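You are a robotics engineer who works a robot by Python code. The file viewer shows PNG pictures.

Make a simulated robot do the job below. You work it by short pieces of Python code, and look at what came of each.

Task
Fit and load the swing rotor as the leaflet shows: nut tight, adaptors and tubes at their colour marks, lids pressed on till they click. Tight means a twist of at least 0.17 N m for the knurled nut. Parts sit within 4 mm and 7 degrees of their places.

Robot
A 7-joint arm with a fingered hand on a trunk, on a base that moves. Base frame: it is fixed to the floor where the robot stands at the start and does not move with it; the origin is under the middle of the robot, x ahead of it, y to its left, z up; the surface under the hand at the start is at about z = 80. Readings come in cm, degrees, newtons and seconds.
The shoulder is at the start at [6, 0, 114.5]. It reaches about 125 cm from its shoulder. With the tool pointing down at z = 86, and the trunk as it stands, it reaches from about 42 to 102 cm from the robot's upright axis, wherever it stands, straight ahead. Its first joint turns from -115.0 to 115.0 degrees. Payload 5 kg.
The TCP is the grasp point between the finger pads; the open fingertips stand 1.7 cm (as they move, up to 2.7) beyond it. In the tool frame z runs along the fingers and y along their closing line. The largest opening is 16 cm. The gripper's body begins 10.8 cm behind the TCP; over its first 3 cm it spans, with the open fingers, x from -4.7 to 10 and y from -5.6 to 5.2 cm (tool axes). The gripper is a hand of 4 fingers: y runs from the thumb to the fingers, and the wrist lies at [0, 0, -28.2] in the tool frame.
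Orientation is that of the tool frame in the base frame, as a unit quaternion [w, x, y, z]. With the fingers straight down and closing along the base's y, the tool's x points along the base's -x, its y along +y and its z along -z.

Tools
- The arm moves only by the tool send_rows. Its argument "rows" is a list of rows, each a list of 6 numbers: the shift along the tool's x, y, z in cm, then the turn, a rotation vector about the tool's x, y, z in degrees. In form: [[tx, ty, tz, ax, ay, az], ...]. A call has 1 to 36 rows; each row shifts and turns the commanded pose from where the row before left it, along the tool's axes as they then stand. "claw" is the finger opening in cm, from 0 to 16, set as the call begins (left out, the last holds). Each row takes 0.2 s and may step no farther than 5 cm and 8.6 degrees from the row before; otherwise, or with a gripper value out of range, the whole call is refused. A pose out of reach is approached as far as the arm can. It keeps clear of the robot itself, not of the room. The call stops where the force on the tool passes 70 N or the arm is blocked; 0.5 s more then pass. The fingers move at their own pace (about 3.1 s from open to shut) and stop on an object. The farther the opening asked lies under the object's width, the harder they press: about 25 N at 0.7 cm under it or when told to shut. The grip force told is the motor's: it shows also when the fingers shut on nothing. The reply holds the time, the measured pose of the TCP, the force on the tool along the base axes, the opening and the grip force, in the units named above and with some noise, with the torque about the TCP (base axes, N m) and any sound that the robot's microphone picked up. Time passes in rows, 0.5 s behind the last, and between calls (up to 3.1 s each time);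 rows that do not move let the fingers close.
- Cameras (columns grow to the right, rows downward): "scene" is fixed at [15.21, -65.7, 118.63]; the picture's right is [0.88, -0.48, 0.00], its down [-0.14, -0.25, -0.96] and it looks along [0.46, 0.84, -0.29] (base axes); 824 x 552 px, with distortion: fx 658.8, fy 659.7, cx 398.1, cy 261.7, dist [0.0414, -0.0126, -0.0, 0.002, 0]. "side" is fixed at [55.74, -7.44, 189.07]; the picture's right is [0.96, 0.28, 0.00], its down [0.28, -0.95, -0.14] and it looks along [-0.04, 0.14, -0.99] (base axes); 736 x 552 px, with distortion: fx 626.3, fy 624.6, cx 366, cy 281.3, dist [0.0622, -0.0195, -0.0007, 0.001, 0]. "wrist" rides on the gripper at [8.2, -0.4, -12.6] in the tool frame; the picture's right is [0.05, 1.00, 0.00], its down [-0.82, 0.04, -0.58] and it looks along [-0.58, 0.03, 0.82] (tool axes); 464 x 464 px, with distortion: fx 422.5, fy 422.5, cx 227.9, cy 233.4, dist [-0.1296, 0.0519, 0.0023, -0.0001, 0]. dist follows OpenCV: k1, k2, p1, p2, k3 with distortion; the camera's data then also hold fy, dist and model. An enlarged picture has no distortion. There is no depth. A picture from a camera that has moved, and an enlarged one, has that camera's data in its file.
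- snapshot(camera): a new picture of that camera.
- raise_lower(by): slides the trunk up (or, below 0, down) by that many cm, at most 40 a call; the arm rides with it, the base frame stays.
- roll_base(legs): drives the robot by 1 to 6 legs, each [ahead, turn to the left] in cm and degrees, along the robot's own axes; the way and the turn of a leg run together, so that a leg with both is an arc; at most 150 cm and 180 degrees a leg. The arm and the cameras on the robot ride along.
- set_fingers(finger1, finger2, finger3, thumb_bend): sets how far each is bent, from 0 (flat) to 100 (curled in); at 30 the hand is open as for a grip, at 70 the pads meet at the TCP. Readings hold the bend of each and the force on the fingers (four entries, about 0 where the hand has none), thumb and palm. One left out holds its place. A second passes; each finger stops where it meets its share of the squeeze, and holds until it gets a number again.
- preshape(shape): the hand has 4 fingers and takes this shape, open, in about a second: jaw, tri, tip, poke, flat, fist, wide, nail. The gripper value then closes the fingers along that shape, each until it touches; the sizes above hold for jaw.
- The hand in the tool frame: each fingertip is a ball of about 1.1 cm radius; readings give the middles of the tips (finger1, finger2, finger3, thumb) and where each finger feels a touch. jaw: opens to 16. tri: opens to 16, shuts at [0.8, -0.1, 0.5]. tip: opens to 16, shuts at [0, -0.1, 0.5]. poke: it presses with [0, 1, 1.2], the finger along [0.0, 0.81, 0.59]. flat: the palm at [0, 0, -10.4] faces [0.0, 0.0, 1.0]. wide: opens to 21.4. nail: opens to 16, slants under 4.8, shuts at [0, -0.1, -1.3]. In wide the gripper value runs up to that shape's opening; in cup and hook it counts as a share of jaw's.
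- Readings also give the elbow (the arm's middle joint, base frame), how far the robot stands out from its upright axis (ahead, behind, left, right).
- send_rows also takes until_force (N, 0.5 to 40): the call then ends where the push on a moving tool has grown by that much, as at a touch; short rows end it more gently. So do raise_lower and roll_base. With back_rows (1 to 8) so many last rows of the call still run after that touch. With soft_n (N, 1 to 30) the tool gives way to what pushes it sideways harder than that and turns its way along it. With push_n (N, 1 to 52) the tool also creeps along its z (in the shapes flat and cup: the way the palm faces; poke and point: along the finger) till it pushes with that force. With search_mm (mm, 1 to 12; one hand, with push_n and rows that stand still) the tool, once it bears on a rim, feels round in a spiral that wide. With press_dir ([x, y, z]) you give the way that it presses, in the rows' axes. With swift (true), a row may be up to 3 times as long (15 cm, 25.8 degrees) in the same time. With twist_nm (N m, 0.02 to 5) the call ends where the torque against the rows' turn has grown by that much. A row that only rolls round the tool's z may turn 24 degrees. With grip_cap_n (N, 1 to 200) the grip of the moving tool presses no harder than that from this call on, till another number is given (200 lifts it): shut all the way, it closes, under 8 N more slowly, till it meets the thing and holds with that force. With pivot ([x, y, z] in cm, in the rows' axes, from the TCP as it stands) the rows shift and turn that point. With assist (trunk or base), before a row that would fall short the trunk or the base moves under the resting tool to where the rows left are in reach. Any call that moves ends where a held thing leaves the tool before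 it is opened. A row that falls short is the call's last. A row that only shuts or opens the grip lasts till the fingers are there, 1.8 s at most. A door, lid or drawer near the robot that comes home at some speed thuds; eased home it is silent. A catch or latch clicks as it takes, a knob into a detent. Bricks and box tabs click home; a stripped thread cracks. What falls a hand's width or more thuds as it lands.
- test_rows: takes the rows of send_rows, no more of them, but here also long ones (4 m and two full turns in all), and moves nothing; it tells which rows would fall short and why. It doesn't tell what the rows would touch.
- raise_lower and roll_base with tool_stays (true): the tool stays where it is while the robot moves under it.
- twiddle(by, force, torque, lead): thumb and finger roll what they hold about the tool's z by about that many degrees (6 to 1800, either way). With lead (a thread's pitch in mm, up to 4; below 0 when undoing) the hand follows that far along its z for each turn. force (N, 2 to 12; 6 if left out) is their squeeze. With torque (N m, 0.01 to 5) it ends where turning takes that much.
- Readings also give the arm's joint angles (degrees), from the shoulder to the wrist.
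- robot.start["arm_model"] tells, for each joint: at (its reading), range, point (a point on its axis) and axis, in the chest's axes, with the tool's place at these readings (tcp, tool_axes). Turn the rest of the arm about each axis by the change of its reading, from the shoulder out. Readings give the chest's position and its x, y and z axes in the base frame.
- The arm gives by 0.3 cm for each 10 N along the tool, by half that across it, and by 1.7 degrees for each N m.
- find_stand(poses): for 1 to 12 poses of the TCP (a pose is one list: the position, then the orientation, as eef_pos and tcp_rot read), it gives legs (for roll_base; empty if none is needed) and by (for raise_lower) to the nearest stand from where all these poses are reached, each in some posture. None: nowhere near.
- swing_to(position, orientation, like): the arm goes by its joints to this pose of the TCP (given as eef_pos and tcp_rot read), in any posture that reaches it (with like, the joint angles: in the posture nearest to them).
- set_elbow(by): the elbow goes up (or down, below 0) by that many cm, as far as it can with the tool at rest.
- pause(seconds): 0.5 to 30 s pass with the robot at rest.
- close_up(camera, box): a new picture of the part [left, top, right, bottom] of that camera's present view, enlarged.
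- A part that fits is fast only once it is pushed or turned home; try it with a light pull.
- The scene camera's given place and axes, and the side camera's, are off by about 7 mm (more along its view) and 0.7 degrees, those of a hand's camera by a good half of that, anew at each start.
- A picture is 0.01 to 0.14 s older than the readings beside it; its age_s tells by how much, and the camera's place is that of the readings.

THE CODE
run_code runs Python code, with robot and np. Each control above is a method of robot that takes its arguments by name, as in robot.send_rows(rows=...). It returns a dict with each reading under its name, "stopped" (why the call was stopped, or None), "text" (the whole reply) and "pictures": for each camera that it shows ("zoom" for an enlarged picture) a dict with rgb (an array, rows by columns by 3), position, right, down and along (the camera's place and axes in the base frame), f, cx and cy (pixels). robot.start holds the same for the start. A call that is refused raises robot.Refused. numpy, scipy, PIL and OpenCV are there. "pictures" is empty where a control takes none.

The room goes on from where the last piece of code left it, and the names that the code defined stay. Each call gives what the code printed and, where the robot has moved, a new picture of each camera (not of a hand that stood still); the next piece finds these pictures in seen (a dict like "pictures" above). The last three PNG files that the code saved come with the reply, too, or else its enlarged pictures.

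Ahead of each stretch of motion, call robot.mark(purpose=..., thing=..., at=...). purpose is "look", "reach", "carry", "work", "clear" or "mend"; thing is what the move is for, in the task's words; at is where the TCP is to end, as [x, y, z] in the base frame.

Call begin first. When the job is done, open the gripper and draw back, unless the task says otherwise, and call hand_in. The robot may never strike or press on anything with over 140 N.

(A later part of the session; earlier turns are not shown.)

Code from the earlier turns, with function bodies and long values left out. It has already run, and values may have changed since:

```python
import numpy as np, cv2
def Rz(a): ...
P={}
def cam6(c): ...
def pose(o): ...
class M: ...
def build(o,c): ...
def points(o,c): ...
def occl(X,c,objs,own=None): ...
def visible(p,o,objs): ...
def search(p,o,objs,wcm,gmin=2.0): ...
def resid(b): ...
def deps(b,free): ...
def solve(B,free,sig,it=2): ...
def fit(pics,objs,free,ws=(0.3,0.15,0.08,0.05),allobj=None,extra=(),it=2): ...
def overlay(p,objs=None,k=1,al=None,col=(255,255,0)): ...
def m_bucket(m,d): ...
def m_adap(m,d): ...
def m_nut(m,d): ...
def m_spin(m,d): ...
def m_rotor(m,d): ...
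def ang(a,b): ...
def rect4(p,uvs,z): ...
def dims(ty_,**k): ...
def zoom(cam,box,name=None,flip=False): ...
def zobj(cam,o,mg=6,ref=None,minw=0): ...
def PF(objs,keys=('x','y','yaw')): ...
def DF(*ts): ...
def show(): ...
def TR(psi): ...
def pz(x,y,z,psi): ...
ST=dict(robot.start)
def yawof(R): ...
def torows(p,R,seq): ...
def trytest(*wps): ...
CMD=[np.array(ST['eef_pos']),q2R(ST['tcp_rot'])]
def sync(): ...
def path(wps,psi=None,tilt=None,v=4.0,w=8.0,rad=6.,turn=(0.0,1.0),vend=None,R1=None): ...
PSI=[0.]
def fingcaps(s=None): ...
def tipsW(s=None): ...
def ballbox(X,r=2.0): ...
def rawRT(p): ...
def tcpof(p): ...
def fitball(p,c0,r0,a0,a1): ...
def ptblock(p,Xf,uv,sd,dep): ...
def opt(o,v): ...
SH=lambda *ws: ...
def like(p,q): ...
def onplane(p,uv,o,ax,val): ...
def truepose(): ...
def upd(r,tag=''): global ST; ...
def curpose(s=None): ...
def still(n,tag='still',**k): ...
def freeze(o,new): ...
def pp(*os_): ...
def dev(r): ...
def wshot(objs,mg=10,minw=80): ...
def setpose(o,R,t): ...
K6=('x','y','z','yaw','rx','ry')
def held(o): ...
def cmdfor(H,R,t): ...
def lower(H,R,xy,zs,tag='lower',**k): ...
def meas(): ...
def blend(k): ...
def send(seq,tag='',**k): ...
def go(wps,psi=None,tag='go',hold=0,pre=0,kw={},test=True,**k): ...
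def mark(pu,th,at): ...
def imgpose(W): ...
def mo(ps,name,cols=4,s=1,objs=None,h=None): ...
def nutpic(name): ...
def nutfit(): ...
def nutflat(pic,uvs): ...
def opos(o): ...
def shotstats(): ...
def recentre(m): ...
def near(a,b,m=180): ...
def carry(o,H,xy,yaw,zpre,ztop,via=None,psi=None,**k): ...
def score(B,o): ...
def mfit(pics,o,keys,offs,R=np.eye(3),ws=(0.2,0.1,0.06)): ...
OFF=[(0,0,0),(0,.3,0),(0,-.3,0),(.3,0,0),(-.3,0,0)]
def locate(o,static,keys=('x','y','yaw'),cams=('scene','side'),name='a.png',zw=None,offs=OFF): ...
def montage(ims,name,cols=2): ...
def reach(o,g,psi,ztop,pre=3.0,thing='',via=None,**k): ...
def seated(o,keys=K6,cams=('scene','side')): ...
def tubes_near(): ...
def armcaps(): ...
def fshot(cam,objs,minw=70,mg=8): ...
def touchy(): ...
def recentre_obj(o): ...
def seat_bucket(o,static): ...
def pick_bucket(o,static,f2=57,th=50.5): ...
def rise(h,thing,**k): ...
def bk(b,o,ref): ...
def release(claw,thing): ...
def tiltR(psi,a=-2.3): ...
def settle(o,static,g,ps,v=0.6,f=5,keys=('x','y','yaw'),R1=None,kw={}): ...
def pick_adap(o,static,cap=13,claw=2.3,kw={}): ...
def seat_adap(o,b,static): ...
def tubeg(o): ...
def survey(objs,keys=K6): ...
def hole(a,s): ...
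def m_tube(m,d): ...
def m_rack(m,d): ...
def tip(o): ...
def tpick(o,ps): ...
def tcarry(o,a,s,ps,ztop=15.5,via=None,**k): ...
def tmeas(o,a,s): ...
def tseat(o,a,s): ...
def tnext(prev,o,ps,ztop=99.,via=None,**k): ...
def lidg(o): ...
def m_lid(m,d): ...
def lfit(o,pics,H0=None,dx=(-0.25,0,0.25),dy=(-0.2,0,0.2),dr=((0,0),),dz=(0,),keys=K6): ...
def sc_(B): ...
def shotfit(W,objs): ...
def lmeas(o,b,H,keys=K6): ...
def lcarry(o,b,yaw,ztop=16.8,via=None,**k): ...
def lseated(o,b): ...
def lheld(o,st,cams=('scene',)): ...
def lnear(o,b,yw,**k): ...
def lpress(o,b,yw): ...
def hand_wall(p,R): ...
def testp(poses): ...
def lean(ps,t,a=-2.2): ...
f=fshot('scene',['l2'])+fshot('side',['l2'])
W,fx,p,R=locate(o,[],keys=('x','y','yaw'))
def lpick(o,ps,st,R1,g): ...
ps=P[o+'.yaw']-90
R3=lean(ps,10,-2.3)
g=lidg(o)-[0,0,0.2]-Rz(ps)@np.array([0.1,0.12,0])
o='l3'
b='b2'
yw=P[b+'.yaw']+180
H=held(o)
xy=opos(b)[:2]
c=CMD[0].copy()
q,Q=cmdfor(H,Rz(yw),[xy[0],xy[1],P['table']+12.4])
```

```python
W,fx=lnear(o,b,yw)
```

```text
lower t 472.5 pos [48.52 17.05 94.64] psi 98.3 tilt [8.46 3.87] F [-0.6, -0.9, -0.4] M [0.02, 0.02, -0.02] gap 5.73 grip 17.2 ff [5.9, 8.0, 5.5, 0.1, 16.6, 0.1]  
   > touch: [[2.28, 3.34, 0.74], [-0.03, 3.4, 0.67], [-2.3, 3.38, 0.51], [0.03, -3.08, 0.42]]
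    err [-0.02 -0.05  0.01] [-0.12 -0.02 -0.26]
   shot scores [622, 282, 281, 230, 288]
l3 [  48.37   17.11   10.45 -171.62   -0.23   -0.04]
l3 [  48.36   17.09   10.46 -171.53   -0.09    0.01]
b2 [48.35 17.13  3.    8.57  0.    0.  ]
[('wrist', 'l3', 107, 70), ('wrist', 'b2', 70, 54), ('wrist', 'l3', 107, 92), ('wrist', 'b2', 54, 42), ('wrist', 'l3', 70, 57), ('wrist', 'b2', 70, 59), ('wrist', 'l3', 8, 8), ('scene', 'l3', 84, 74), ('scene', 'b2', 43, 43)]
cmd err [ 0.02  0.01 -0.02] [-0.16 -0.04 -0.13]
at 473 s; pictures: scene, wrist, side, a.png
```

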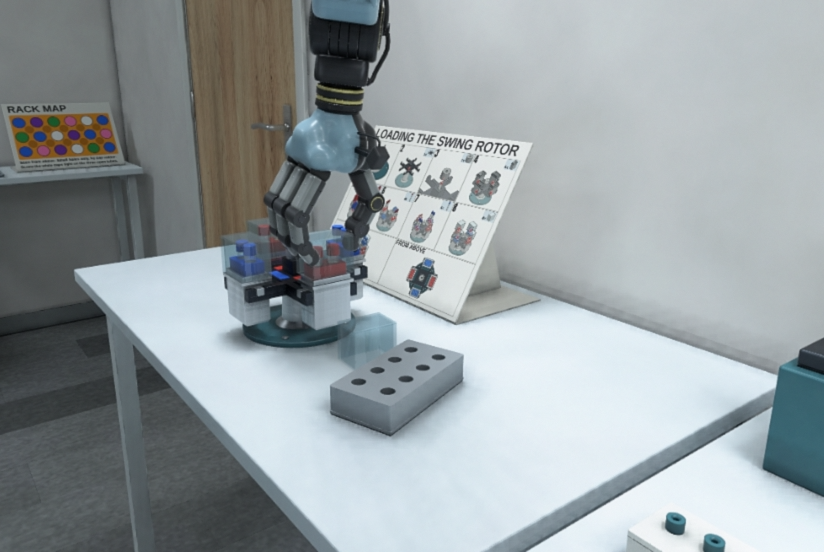

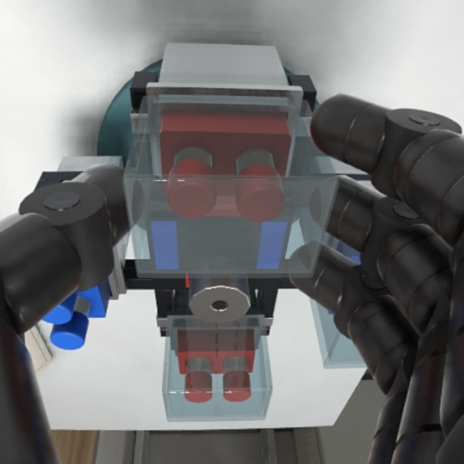

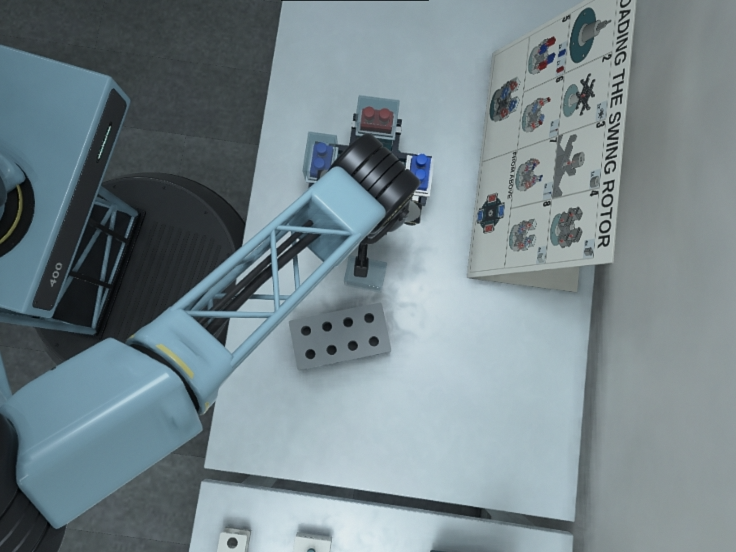

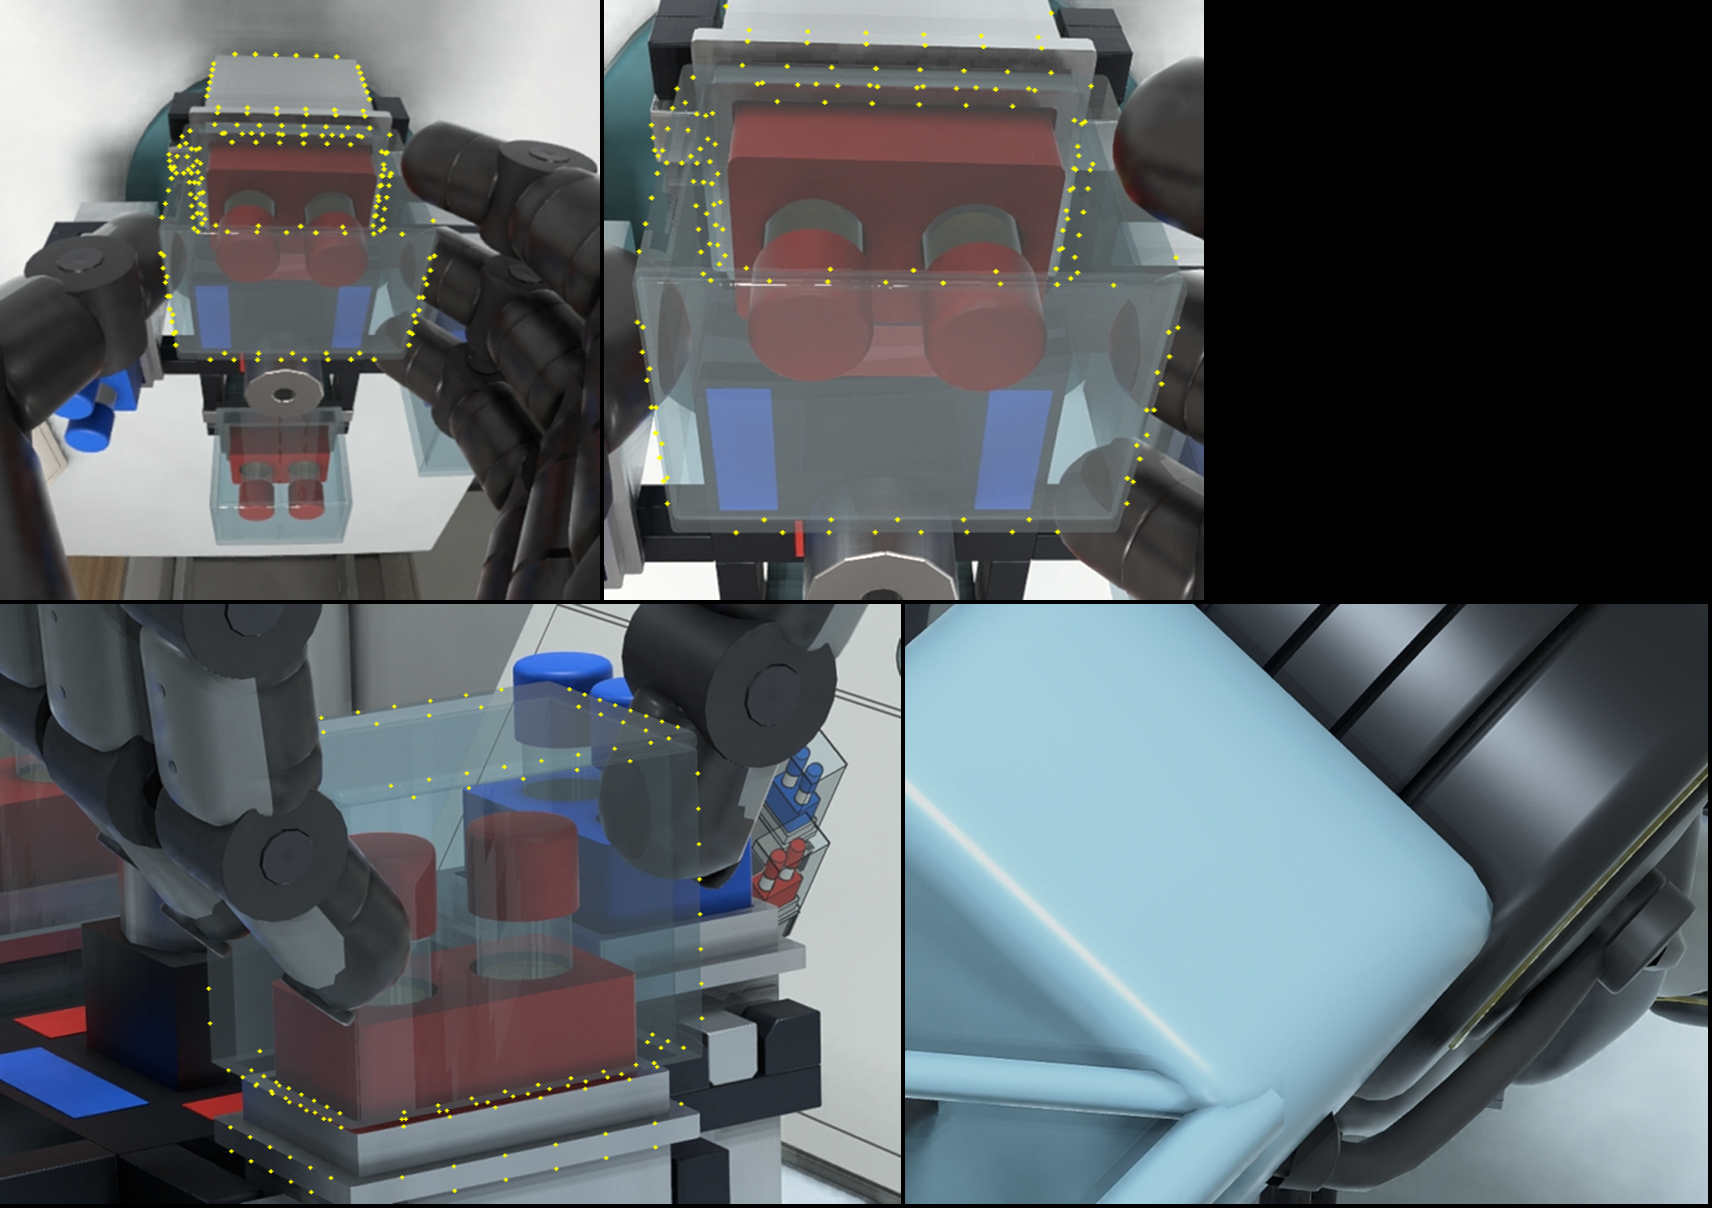

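```python
lpress(o,b,yw)
release(7.9,'lid')
o='l0';ps=P[o+'.yaw']+90;g=lidg(o)-Rz(ps)@np.array([0,0.12,0])
reach(o,g,ps,99.3,3.5,'lid',R1=tiltR(ps,-2.3),v=3.2,rad=3,turn=(0.15,0.6))
W,fx,p,R=locate(o,['b2','spin'],keys=('x','y','yaw'));CMD[0],CMD[1]=p,R
p1=zoom('side',[320,180,420,310],'b.png')
```

```text
lower t 474.9 pos [48.52 17.15 93.74] psi 98.2 tilt [8.42 3.91] F [0.0, -0.4, 1.6] M [-0.01, 0.06, 0.03] gap 5.73 grip 17.5 ff [6.5, 8.4, 5.9, 0.0, 17.4, 0.1] STOP: stopped in row 9: the force on the tool changed by as much as was asked; the commanded pose now lies on the row's line, as far along as the tool got
   > touch: [[2.36, 3.42, 0.62], [0.05, 3.43, 0.61], [-2.32, 3.33, 0.44], [-0.01, -3.07, 0.38]]
   > heard: snap
   > stopped in row 9: the force on the tool changed by as much as was asked; the commanded pose now lies on the row's line, as far along as the tool got
l3 [  48.35   17.13    9.54 -171.43    0.     -0.  ]
pull t 476.0 pos [48.44 17.08 93.77] psi 98.3 tilt [8.41 3.79] F [0.3, 0.0, -2.7] M [-0.03, -0.01, -0.01] gap 5.77 grip 17.9 ff [5.8, 8.8, 5.6, 0.0, 16.7, 0.1]  
   > mean force: [-0.34, 0.13, -2.78]
   > touch: [[2.32, 3.39, 0.74], [0.0, 3.41, 0.62], [-2.31, 3.41, 0.52], [-0.02, -3.06, 0.33]]
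    err [-0.02 -0.11 -0.15] [-0.03 -0.   -0.12]
ease t 476.8 pos [48.46 17.15 93.75] psi 98.3 tilt [8.34 3.82] F [-0.2, -0.3, 0.2] M [-0.01, 0.06, 0.04] gap 5.77 grip 18.5 ff [6.2, 9.0, 5.9, 0.0, 16.6, 0.0]  
   > touch: [[2.22, 3.37, 0.77], [0.0, 3.42, 0.64], [-2.35, 3.44, 0.57], [-0.04, -3.09, 0.49]]
    err [-0.02  0.04 -0.  ] [-0.07  0.02 -0.16]
open t 478.2 pos [48.44 17.22 93.65] psi 98.3 tilt [8.43 3.78] F [0.1, -0.2, -0.3] M [-0.02, 0.0, -0.02] gap 7.91 grip 0.2 ff [0.0, 0.1, 0.1, 0.1, 0.0, 0.0]  
   > mean force: [-0.49, -0.07, 0.7]
    err [-0.04 -0.01 -0.12] [ 0.   -0.01 -0.1 ]
go[11] t 480.6 pos [50.84  9.32 87.86] psi 94.8 tilt [-0.1   2.28] F [0.5, 0.3, 0.3] M [-0.01, -0.04, -0.01] gap 7.88 grip 0.1 ff [0.0, 0.0, 0.0, 0.0, 0.0, 0.0]  
    err [-0.08  0.03 -0.05] [ 0.1  -0.02  0.06]
   scores [85, 78, 59, 46, 45]
l0 [50.62  9.19  0.    4.82  0.    0.  ]
   inliers [('wrist', 132, 110), ('wrist', 132, 126), ('scene', 84, 42)] shot [ 0.08  0.01 -0.03 -0.01  0.02  0.01]
   tcp [50.76  9.3  87.89] cmd err [-0.23  0.03  0.02] [ 0.05  0.02 -0.01] obj in tool [ 0.11 -0.17  7.98]
at 481 s; pictures: scene, wrist, side, a.png, b.png
```

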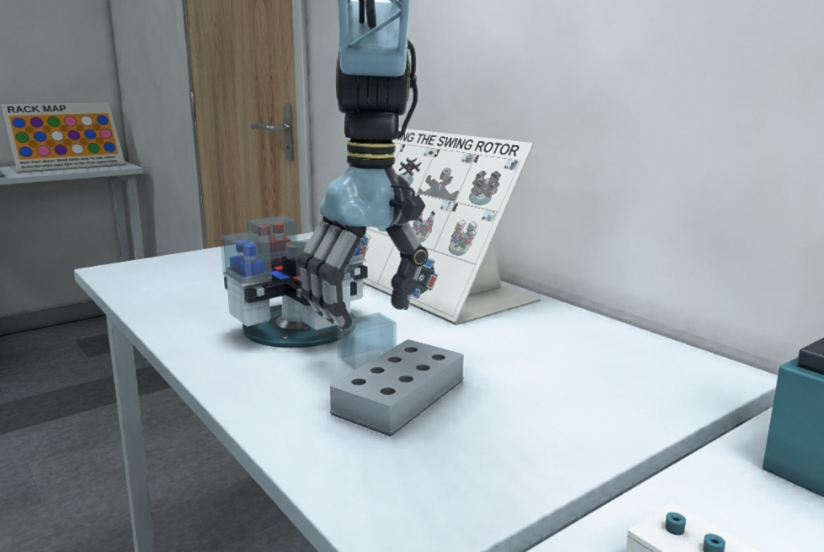

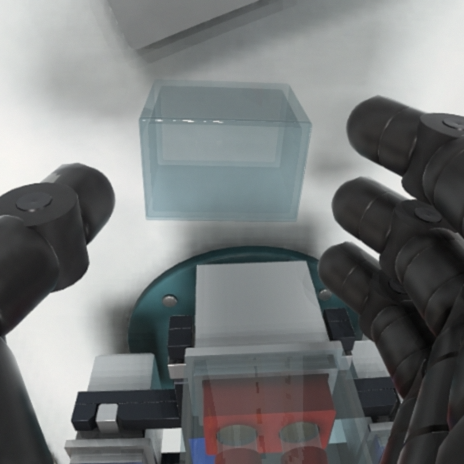

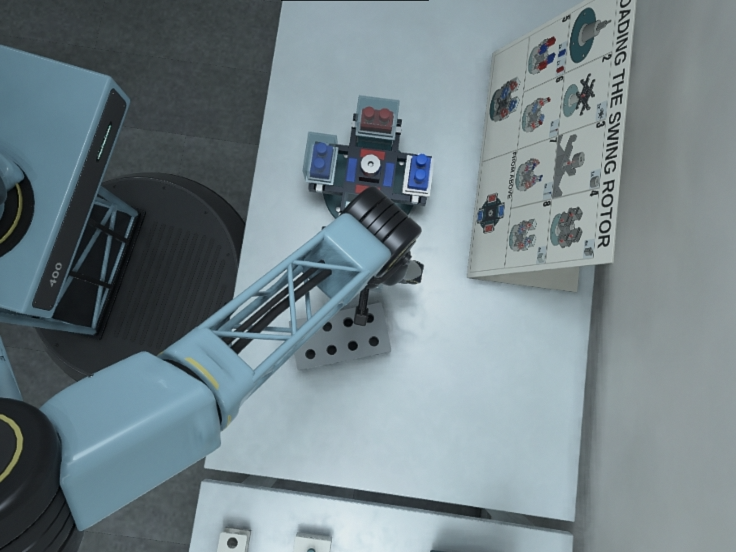

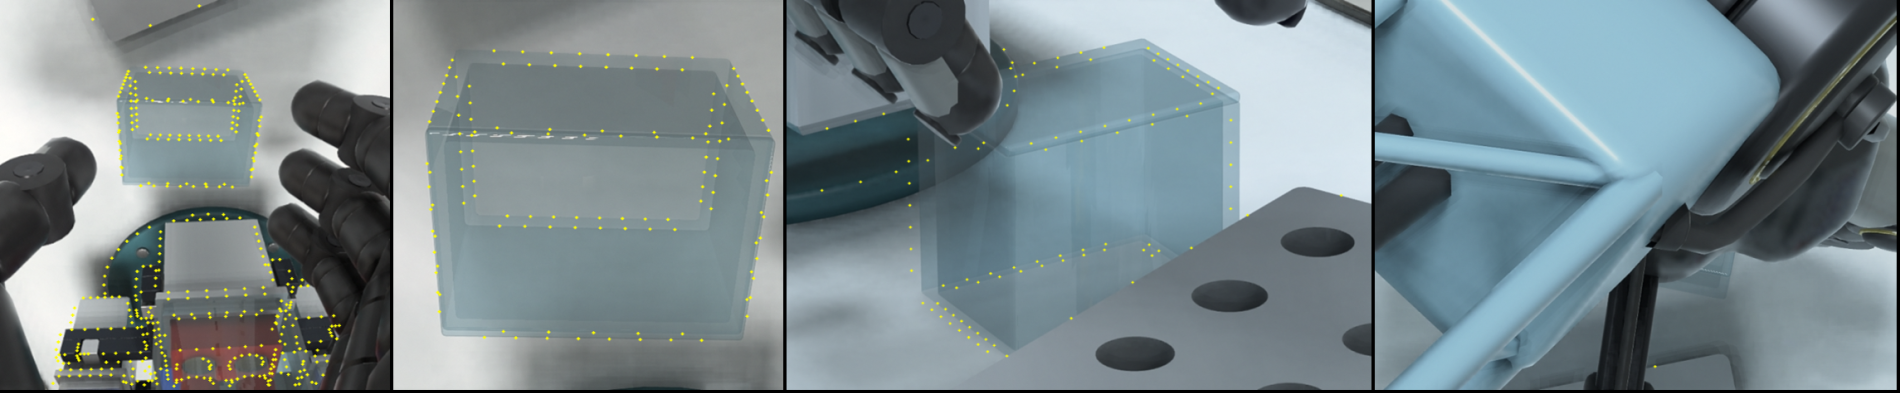

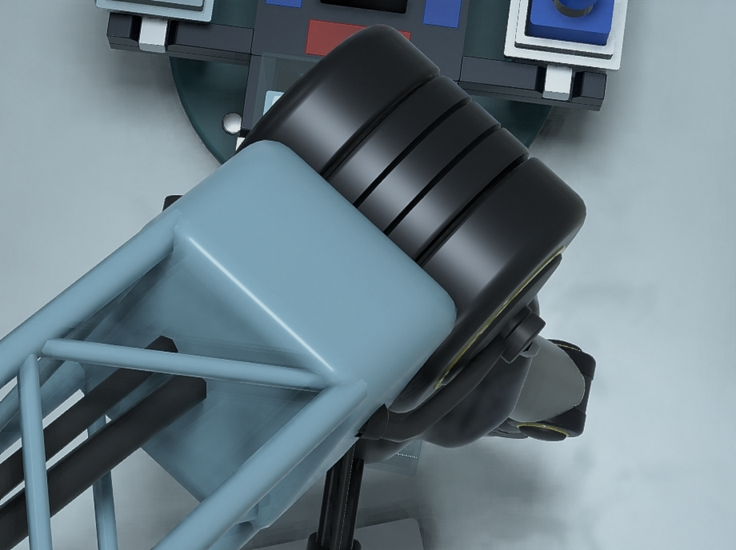

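```python
o='l0';P['l0.x'],P['l0.y'],P['l0.yaw']=50.9,9.25,4.84
def lloc(o,st):
    fx=fshot('scene',[o]);W=wshot([o])
    shotfit(W,st+[o])
    B,sd=fit(W+fx,[o]+st,PF([o])+SH(W),ws=(0.1,0.06));pp(o)
    print([(x['p']['cam'],x['o'],x['nv'],int((abs(resid(x))<0.04).sum())) for x in B])
    p,R=imgpose(W);print('tcp',p,'cmd err',p-CMD[0],'in tool',R.T@(opos(o)-p));CMD[0],CMD[1]=p,R;mo(W+fx,'a.png',3,h=470);return p,R
p,R=lloc(o,['b2','spin','rotor','rack'])
```

```text
shot scores [108, 58, 41, 104, 229]
l0 [50.89  9.24  0.    4.78  0.    0.  ]
[('wrist', 'l0', 132, 109), ('wrist', 'b2', 71, 56), ('wrist', 'spin', 13, 4), ('wrist', 'rotor', 75, 56), ('wrist', 'rack', 3, 3), ('wrist', 'l0', 132, 126), ('scene', 'l0', 85, 73), ('scene', 'b2', 3, 3), ('scene', 'spin', 10, 6), ('scene', 'rack', 6, 5)]
tcp [51.03  9.34 87.9 ] cmd err [0.27 0.04 0.01] in tool [ 0.11 -0.17  7.98]
at 481 s; pictures: a.png
```

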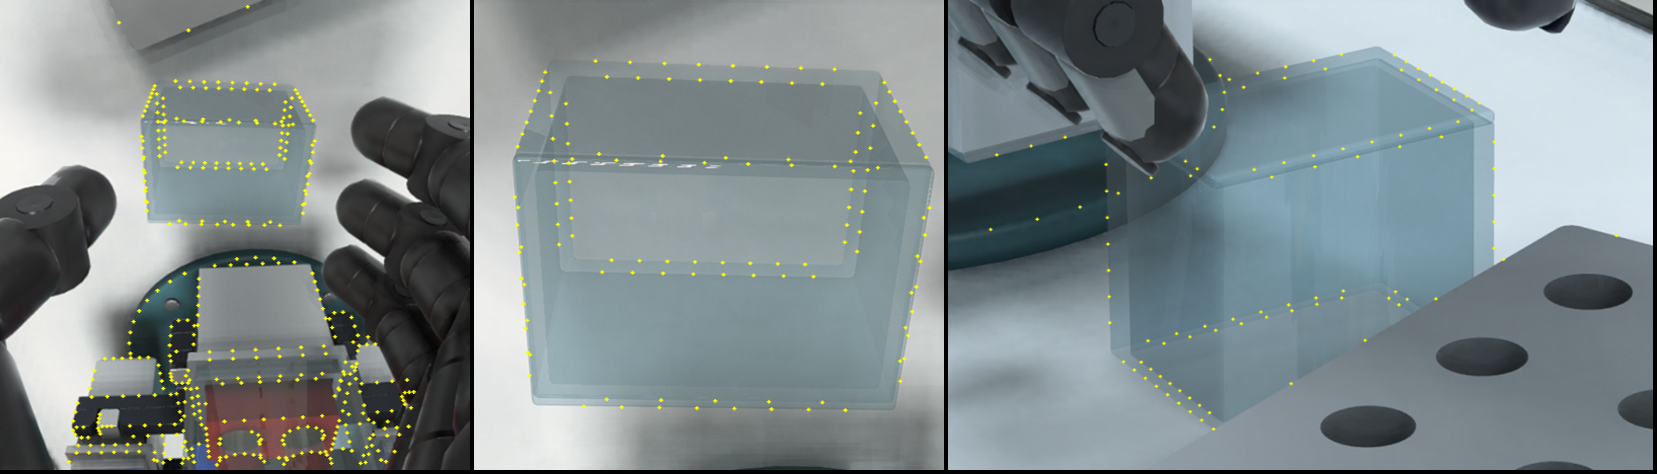

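```python
ps=P[o+'.yaw']+90;g=lidg(o)-Rz(ps)@np.array([0,0.12,0]);st=['b2','spin','rotor','rack'];t0=opos(o).copy()
r=go([g],ps,v=0.7,R1=tiltR(ps,-2.3),kw=dict(until_force=3),test=False)
p,R=lloc(o,st)
assert not r['stopped'] and np.linalg.norm(opos(o)-t0)<0.2 and np.linalg.norm(p-g)<0.35 and max(ST['finger forces'])<0.6
still(2,'close',claw=5.25,grip_cap_n=22);print(ST['fingertips'])
lheld(o,st)
```

```text
go[8] t 482.6 pos [51.07  9.26 84.37] psi 94.8 tilt [-0.02  2.3 ] F [0.4, -0.2, -0.4] M [0.03, 0.03, -0.04] gap 7.88 grip 0.0 ff [0.0, 0.0, 0.0, 0.0, 0.1, 0.0]  
    err [ 0.07 -0.   -0.01] [ 0.14 -0.01  0.08]
   shot scores [193, 83, 98, 85, 89]
l0 [50.89  9.25  0.    4.72  0.    0.  ]
[('wrist', 'l0', 132, 111), ('wrist', 'b2', 47, 37), ('wrist', 'spin', 20, 6), ('wrist', 'rotor', 32, 26), ('wrist', 'rack', 4, 4), ('wrist', 'l0', 132, 127), ('wrist', 'spin', 5, 0), ('scene', 'l0', 84, 69), ('scene', 'spin', 6, 2), ('scene', 'rack', 6, 5)]
tcp [51.05  9.22 84.38] cmd err [ 0.01 -0.03 -0.02] in tool [-0.03 -0.02  4.46]
close t 484.1 pos [51.07  9.25 84.38] psi 94.8 tilt [-0.02  2.27] F [0.8, 0.4, 0.1] M [-0.02, 0.02, 0.04] gap 5.72 grip 18.8 ff [3.9, 9.2, 7.4, 0.0, 19.1, 0.0]  
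   > mean force: [0.15, -0.1, 0.22]
   > touch: [[2.24, 3.49, 0.53], [0.06, 3.54, 0.58], [-2.43, 3.34, 0.56], [0.08, -3.13, 0.35]]
    err [0.02 0.01 0.02] [-0.05 -0.04 -0.01]
[[3.02, 3.47, 0.62], [-0.06, 4.17, 0.66], [-2.94, 3.95, 0.59], [0.01, -4.0, 0.32]]
   shot scores [57, 45, 43, 37, 30]
[101, 96, 84, 78, 76, 65, 64, 64, 56, 46, 46, 45]
l0 [50.83  9.25  0.03  4.59  0.13 -0.42]
[('wrist', 114, 85), ('wrist', 114, 95), ('scene', 74, 53)]
at 484 s; pictures: scene, wrist, side, a.png, c.png
```

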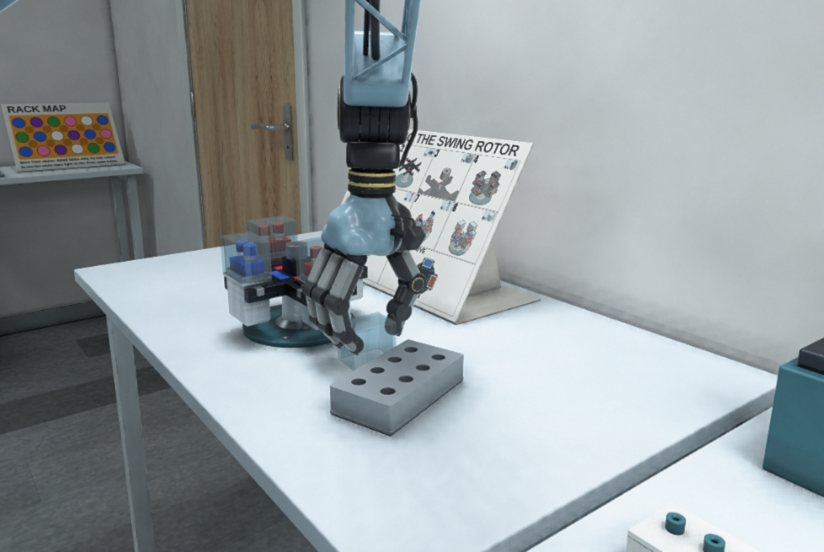

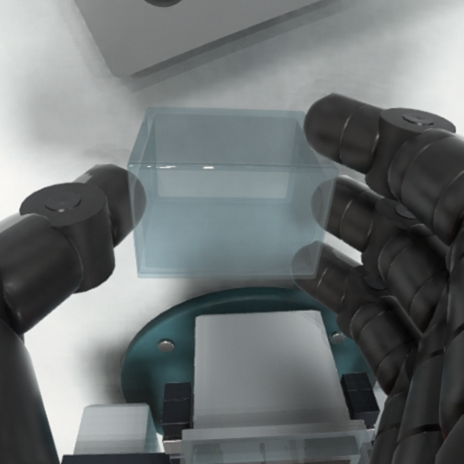

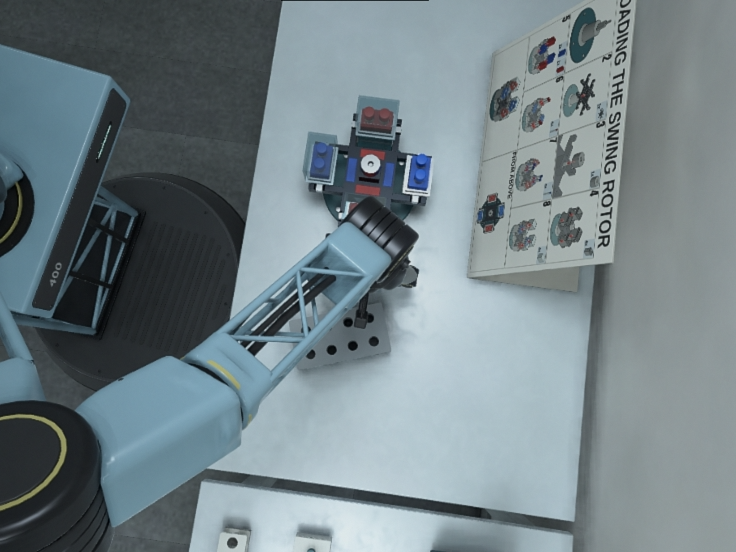

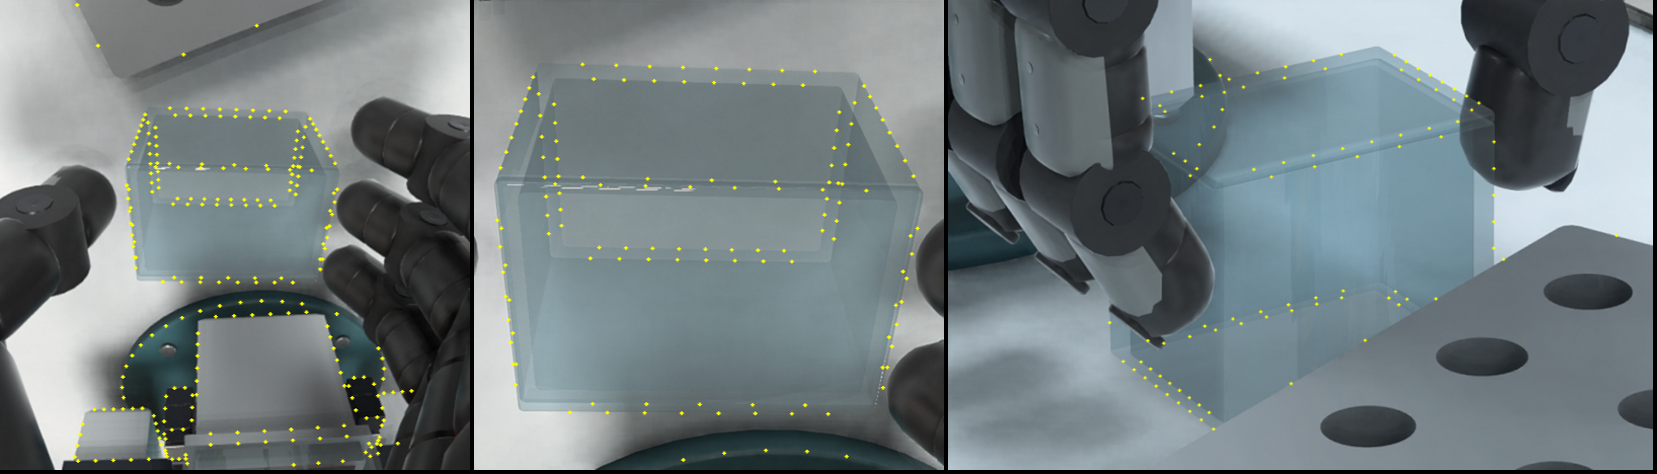

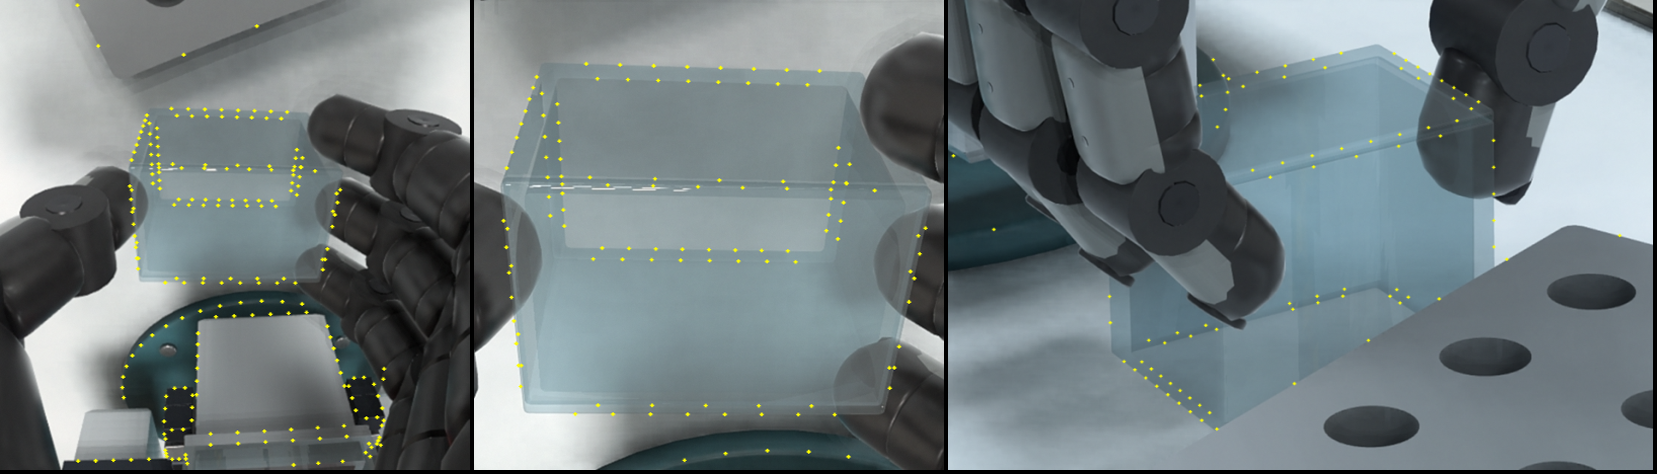

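```python
o='l0';b='b3';yw=P[b+'.yaw']-180;H=held(o);xy=opos(b)[:2];c=CMD[0].copy()
q,Q=cmdfor(H,Rz(yw),[xy[0],xy[1],P['table']+12.6]);mark('carry','lid',q-[0,0,3.1]);zt=q[2]+4.8
r=go([(c[0],c[1],zt),(q[0],q[1],zt),q],PSI[0]+yw-P[o+'.yaw'],R1=Q,v=3.5,rad=3.5,turn=(0.34,0.85),hold=1)
setpose(o,CMD[1]@H[0],CMD[0]+CMD[1]@H[1]);print(ST['joint angles'],ST['fingertips'])
W,fx=lmeas(o,b,H)
f=fshot('scene',['l3']);B,sd=fit(f,['l3','b2'],PF(['l3','b2'],('x','y','z')),ws=(0.1,0.07,0.05));pp('l3','b2')
```

```text
go[20] t 488.3 pos [54.81 26.15 97.01] psi 8.8 tilt [2.46 0.56] F [-0.4, -0.4, -0.9] M [0.01, 0.03, -0.04] gap 5.69 grip 14.8 ff [3.3, 7.7, 6.0, 0.0, 14.0, 0.0]  
   > touch: [[2.23, 3.4, 0.62], [-0.05, 3.47, 0.58], [-2.41, 3.42, 0.63], [-0.03, -3.06, 0.41]]
    err [-0.12 -0.01  0.09] [-0.25  0.27 -0.02]
[15.1, 40.2, 51.9, 108.5, -38.0, 50.0, -43.3] [[3.03, 3.6, 0.57], [-0.02, 4.26, 0.69], [-2.98, 3.88, 0.63], [0.02, -4.08, 0.39]]
   shot scores [299, 385, 190, 101, 126]
l0 [ 54.96  26.38  12.6  -81.32  -0.23   0.25]
l0 [ 54.92  26.37  12.56 -81.37   0.08   0.46]
b3 [54.98 26.39  3.   98.61  0.    0.  ]
[('wrist', 'l0', 116, 89), ('wrist', 'b3', 65, 39), ('wrist', 'l0', 116, 100), ('wrist', 'b3', 53, 38), ('wrist', 'l0', 83, 74), ('wrist', 'b3', 65, 46), ('wrist', 'b3', 16, 6), ('scene', 'l0', 90, 61), ('side', 'l0', 12, 5), ('side', 'b3', 12, 8)]
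cmd err [ 0.03  0.01 -0.01] [-0.11  0.14  0.05]
l3 [48.31 17.07  9.55  8.57  0.    0.  ]
b2 [48.28 17.    3.06  8.57  0.    0.  ]
at 488 s; pictures: scene, wrist, side, a.png
```

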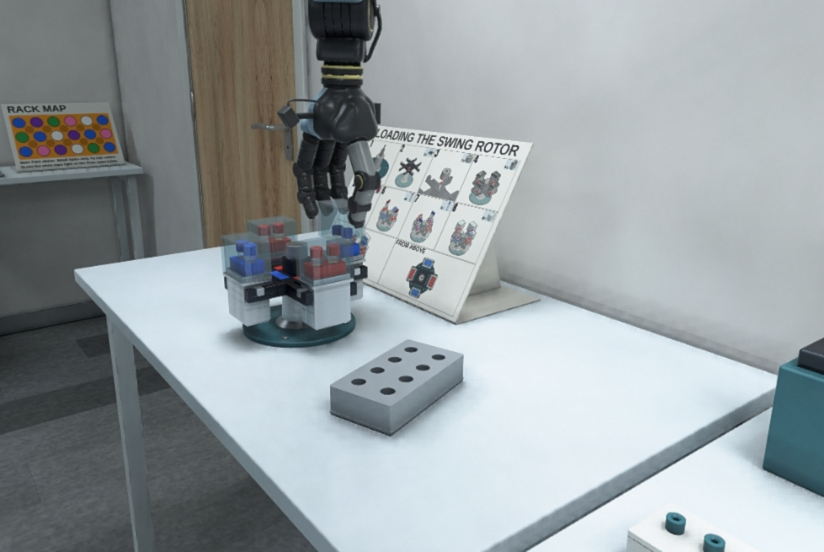

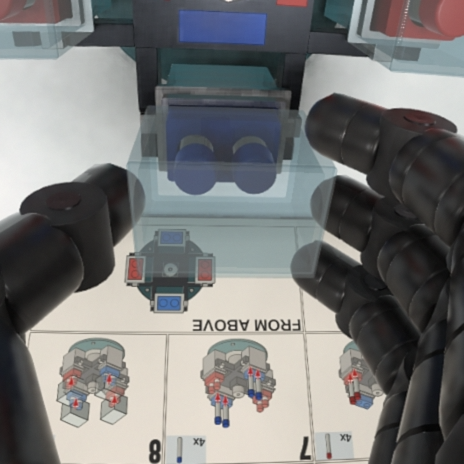

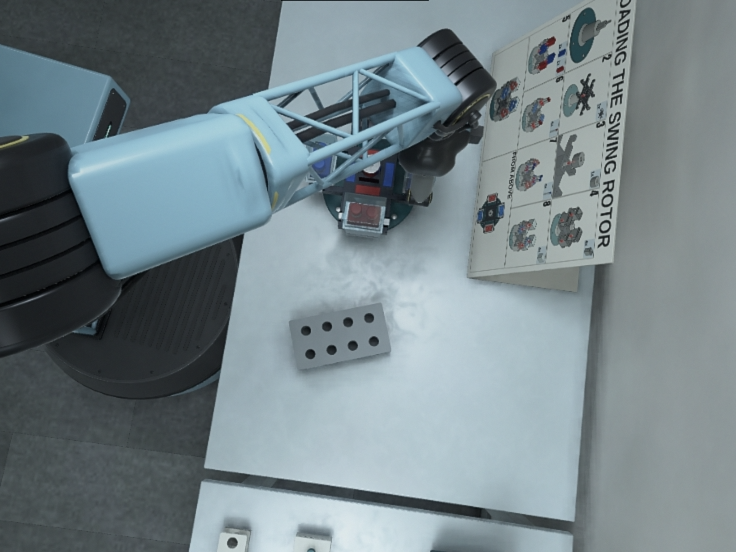

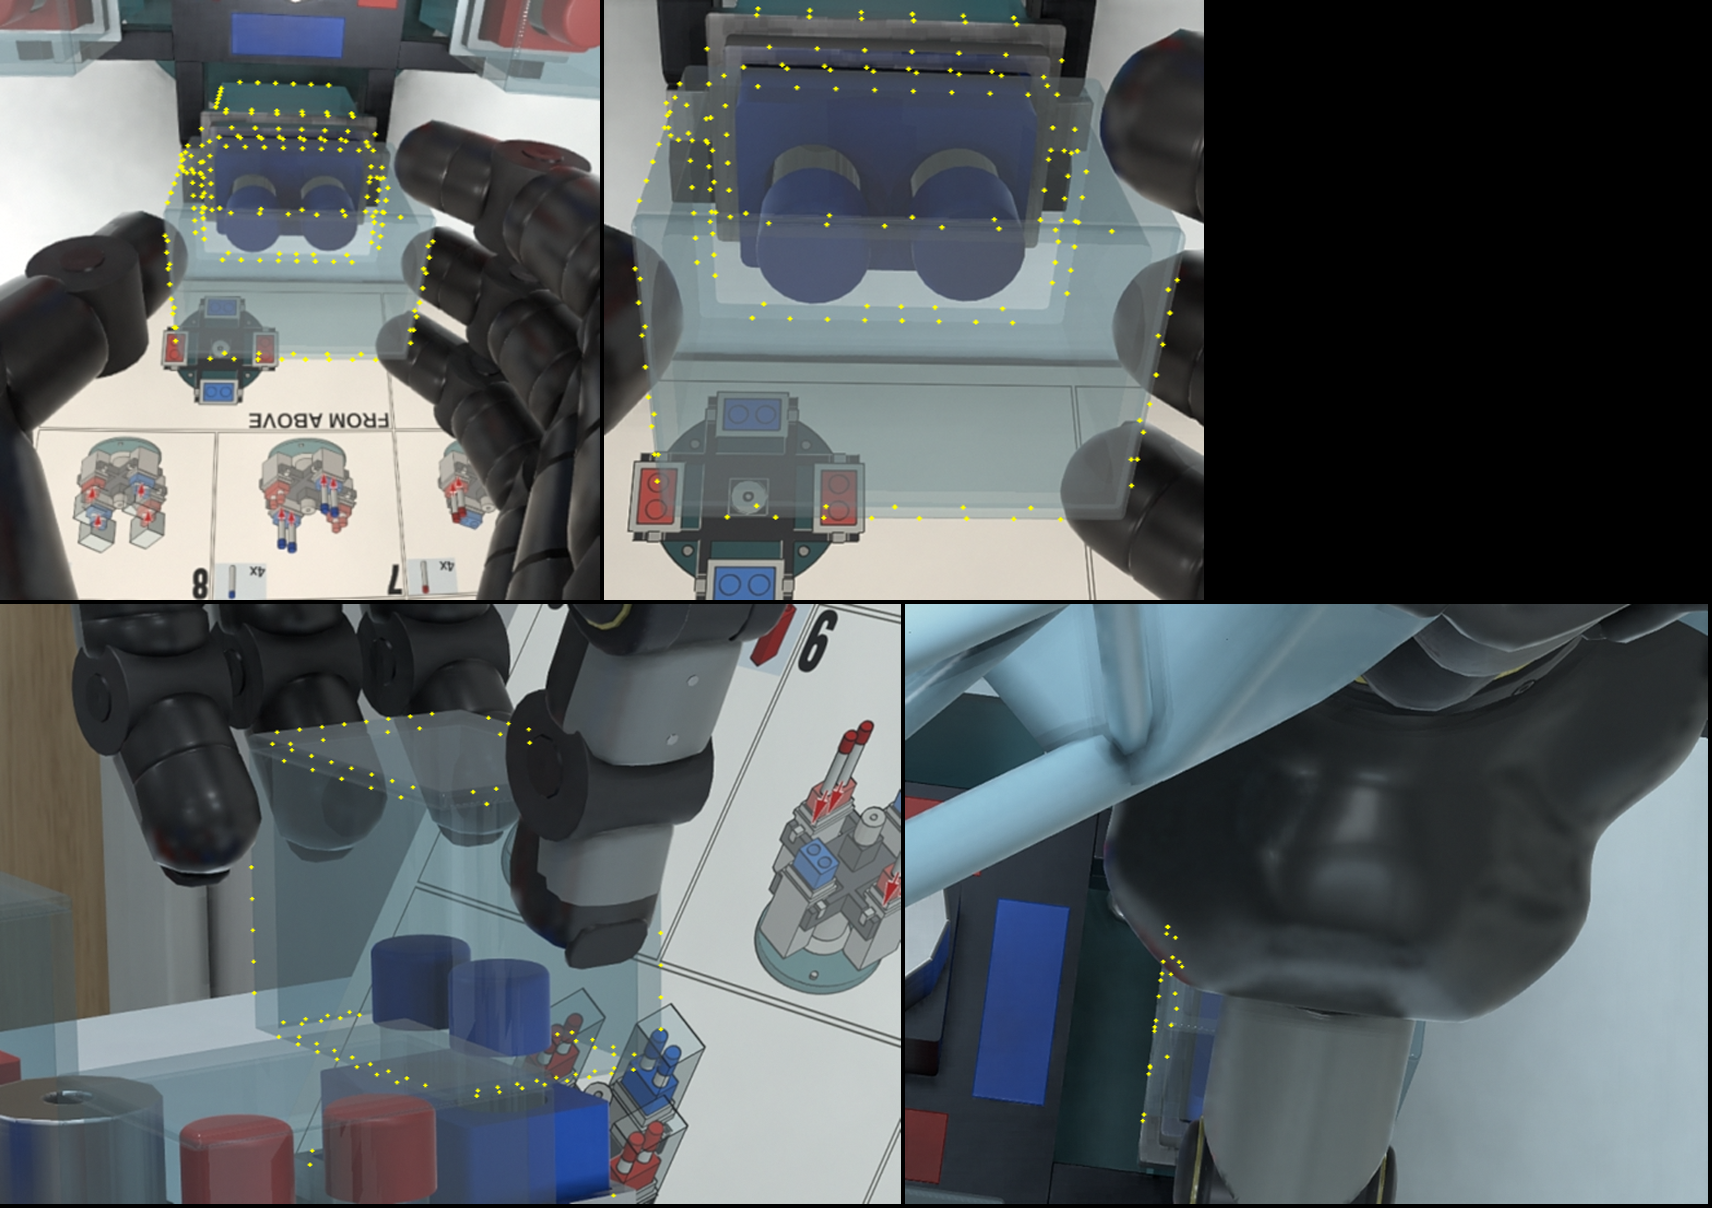

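```python
P['b2.x'],P['b2.y'],P['b2.z']=48.35,17.13,3.0;lseated('l3','b2')
W,fx=lnear(o,b,yw)
sv={k:P[k] for k in P}
B,sd=fit(W+fx,[o,b,'aB2','rotor','tb2','tb4','l1','l3'],PF([o],K6)+PF([b,'aB2'],('x','y','yaw'))+SH(W),ws=(0.1,0.07,0.05));pp(o,b,'aB2');print(cam6(W[0]['shot']),imgpose(W)[0]-CMD[0])
print([(x['p']['cam'],x['o'],x['nv'],int((abs(resid(x))<0.04).sum())) for x in B if x['o'] in(o,b,'aB2')])
mo(W[1:3],'b.png',2,h=900,objs=[o,b])
```

```text
lower t 489.8 pos [54.9  26.16 94.79] psi 8.9 tilt [ 2.65 -0.01] F [1.1, 0.3, -1.1] M [-0.01, -0.03, 0.05] gap 5.69 grip 15.0 ff [3.3, 7.6, 5.9, 0.1, 14.0, 0.1]  
   > touch: [[2.15, 3.39, 0.56], [0.03, 3.49, 0.58], [-2.4, 3.35, 0.56], [0.0, -3.11, 0.39]]
    err [-0.1   0.03 -0.03] [ 0.28 -0.19  0.08]
   shot scores [381, 185, 198, 144, 129]
l0 [ 54.97  26.46  10.45 -81.31   0.23  -0.09]
l0 [ 54.98  26.46  10.43 -81.3    0.27  -0.06]
b3 [54.98 26.39  3.   98.61  0.    0.  ]
[('wrist', 'l0', 103, 69), ('wrist', 'b3', 62, 41), ('wrist', 'l0', 103, 89), ('wrist', 'b3', 54, 39), ('wrist', 'l0', 72, 64), ('wrist', 'b3', 62, 49), ('wrist', 'l0', 5, 5), ('wrist', 'b3', 16, 6), ('scene', 'l0', 65, 44), ('scene', 'b3', 28, 25), ('side', 'l0', 8, 3), ('side', 'b3', 7, 6)]
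cmd err [ 0.04  0.04 -0.01] [ 0.16 -0.03  0.03]
l0 [ 54.98  26.46  10.43 -81.31   0.25  -0.08]
b3 [54.98 26.39  3.   98.6   0.    0.  ]
aB2 [55.03 26.35  3.4  98.54  0.    0.  ]
[ 0.04  0.1  -0.    0.02 -0.01 -0.02] [-0.  0.  0.]
[('wrist', 'l0', 103, 68), ('wrist', 'b3', 62, 42), ('wrist', 'aB2', 31, 23), ('wrist', 'l0', 103, 89), ('wrist', 'b3', 54, 40), ('wrist', 'aB2', 31, 23), ('wrist', 'l0', 72, 65), ('wrist', 'b3', 62, 52), ('wrist', 'aB2', 31, 23), ('wrist', 'l0', 5, 5), ('wrist', 'b3', 16, 6), ('scene', 'l0', 65, 45), ('scene', 'b3', 28, 25), ('scene', 'aB2', 30, 11), ('side', 'l0', 8, 3), ('side', 'b3', 7, 6)]
at 490 s; pictures: scene, wrist, side, a.png, b.png
```

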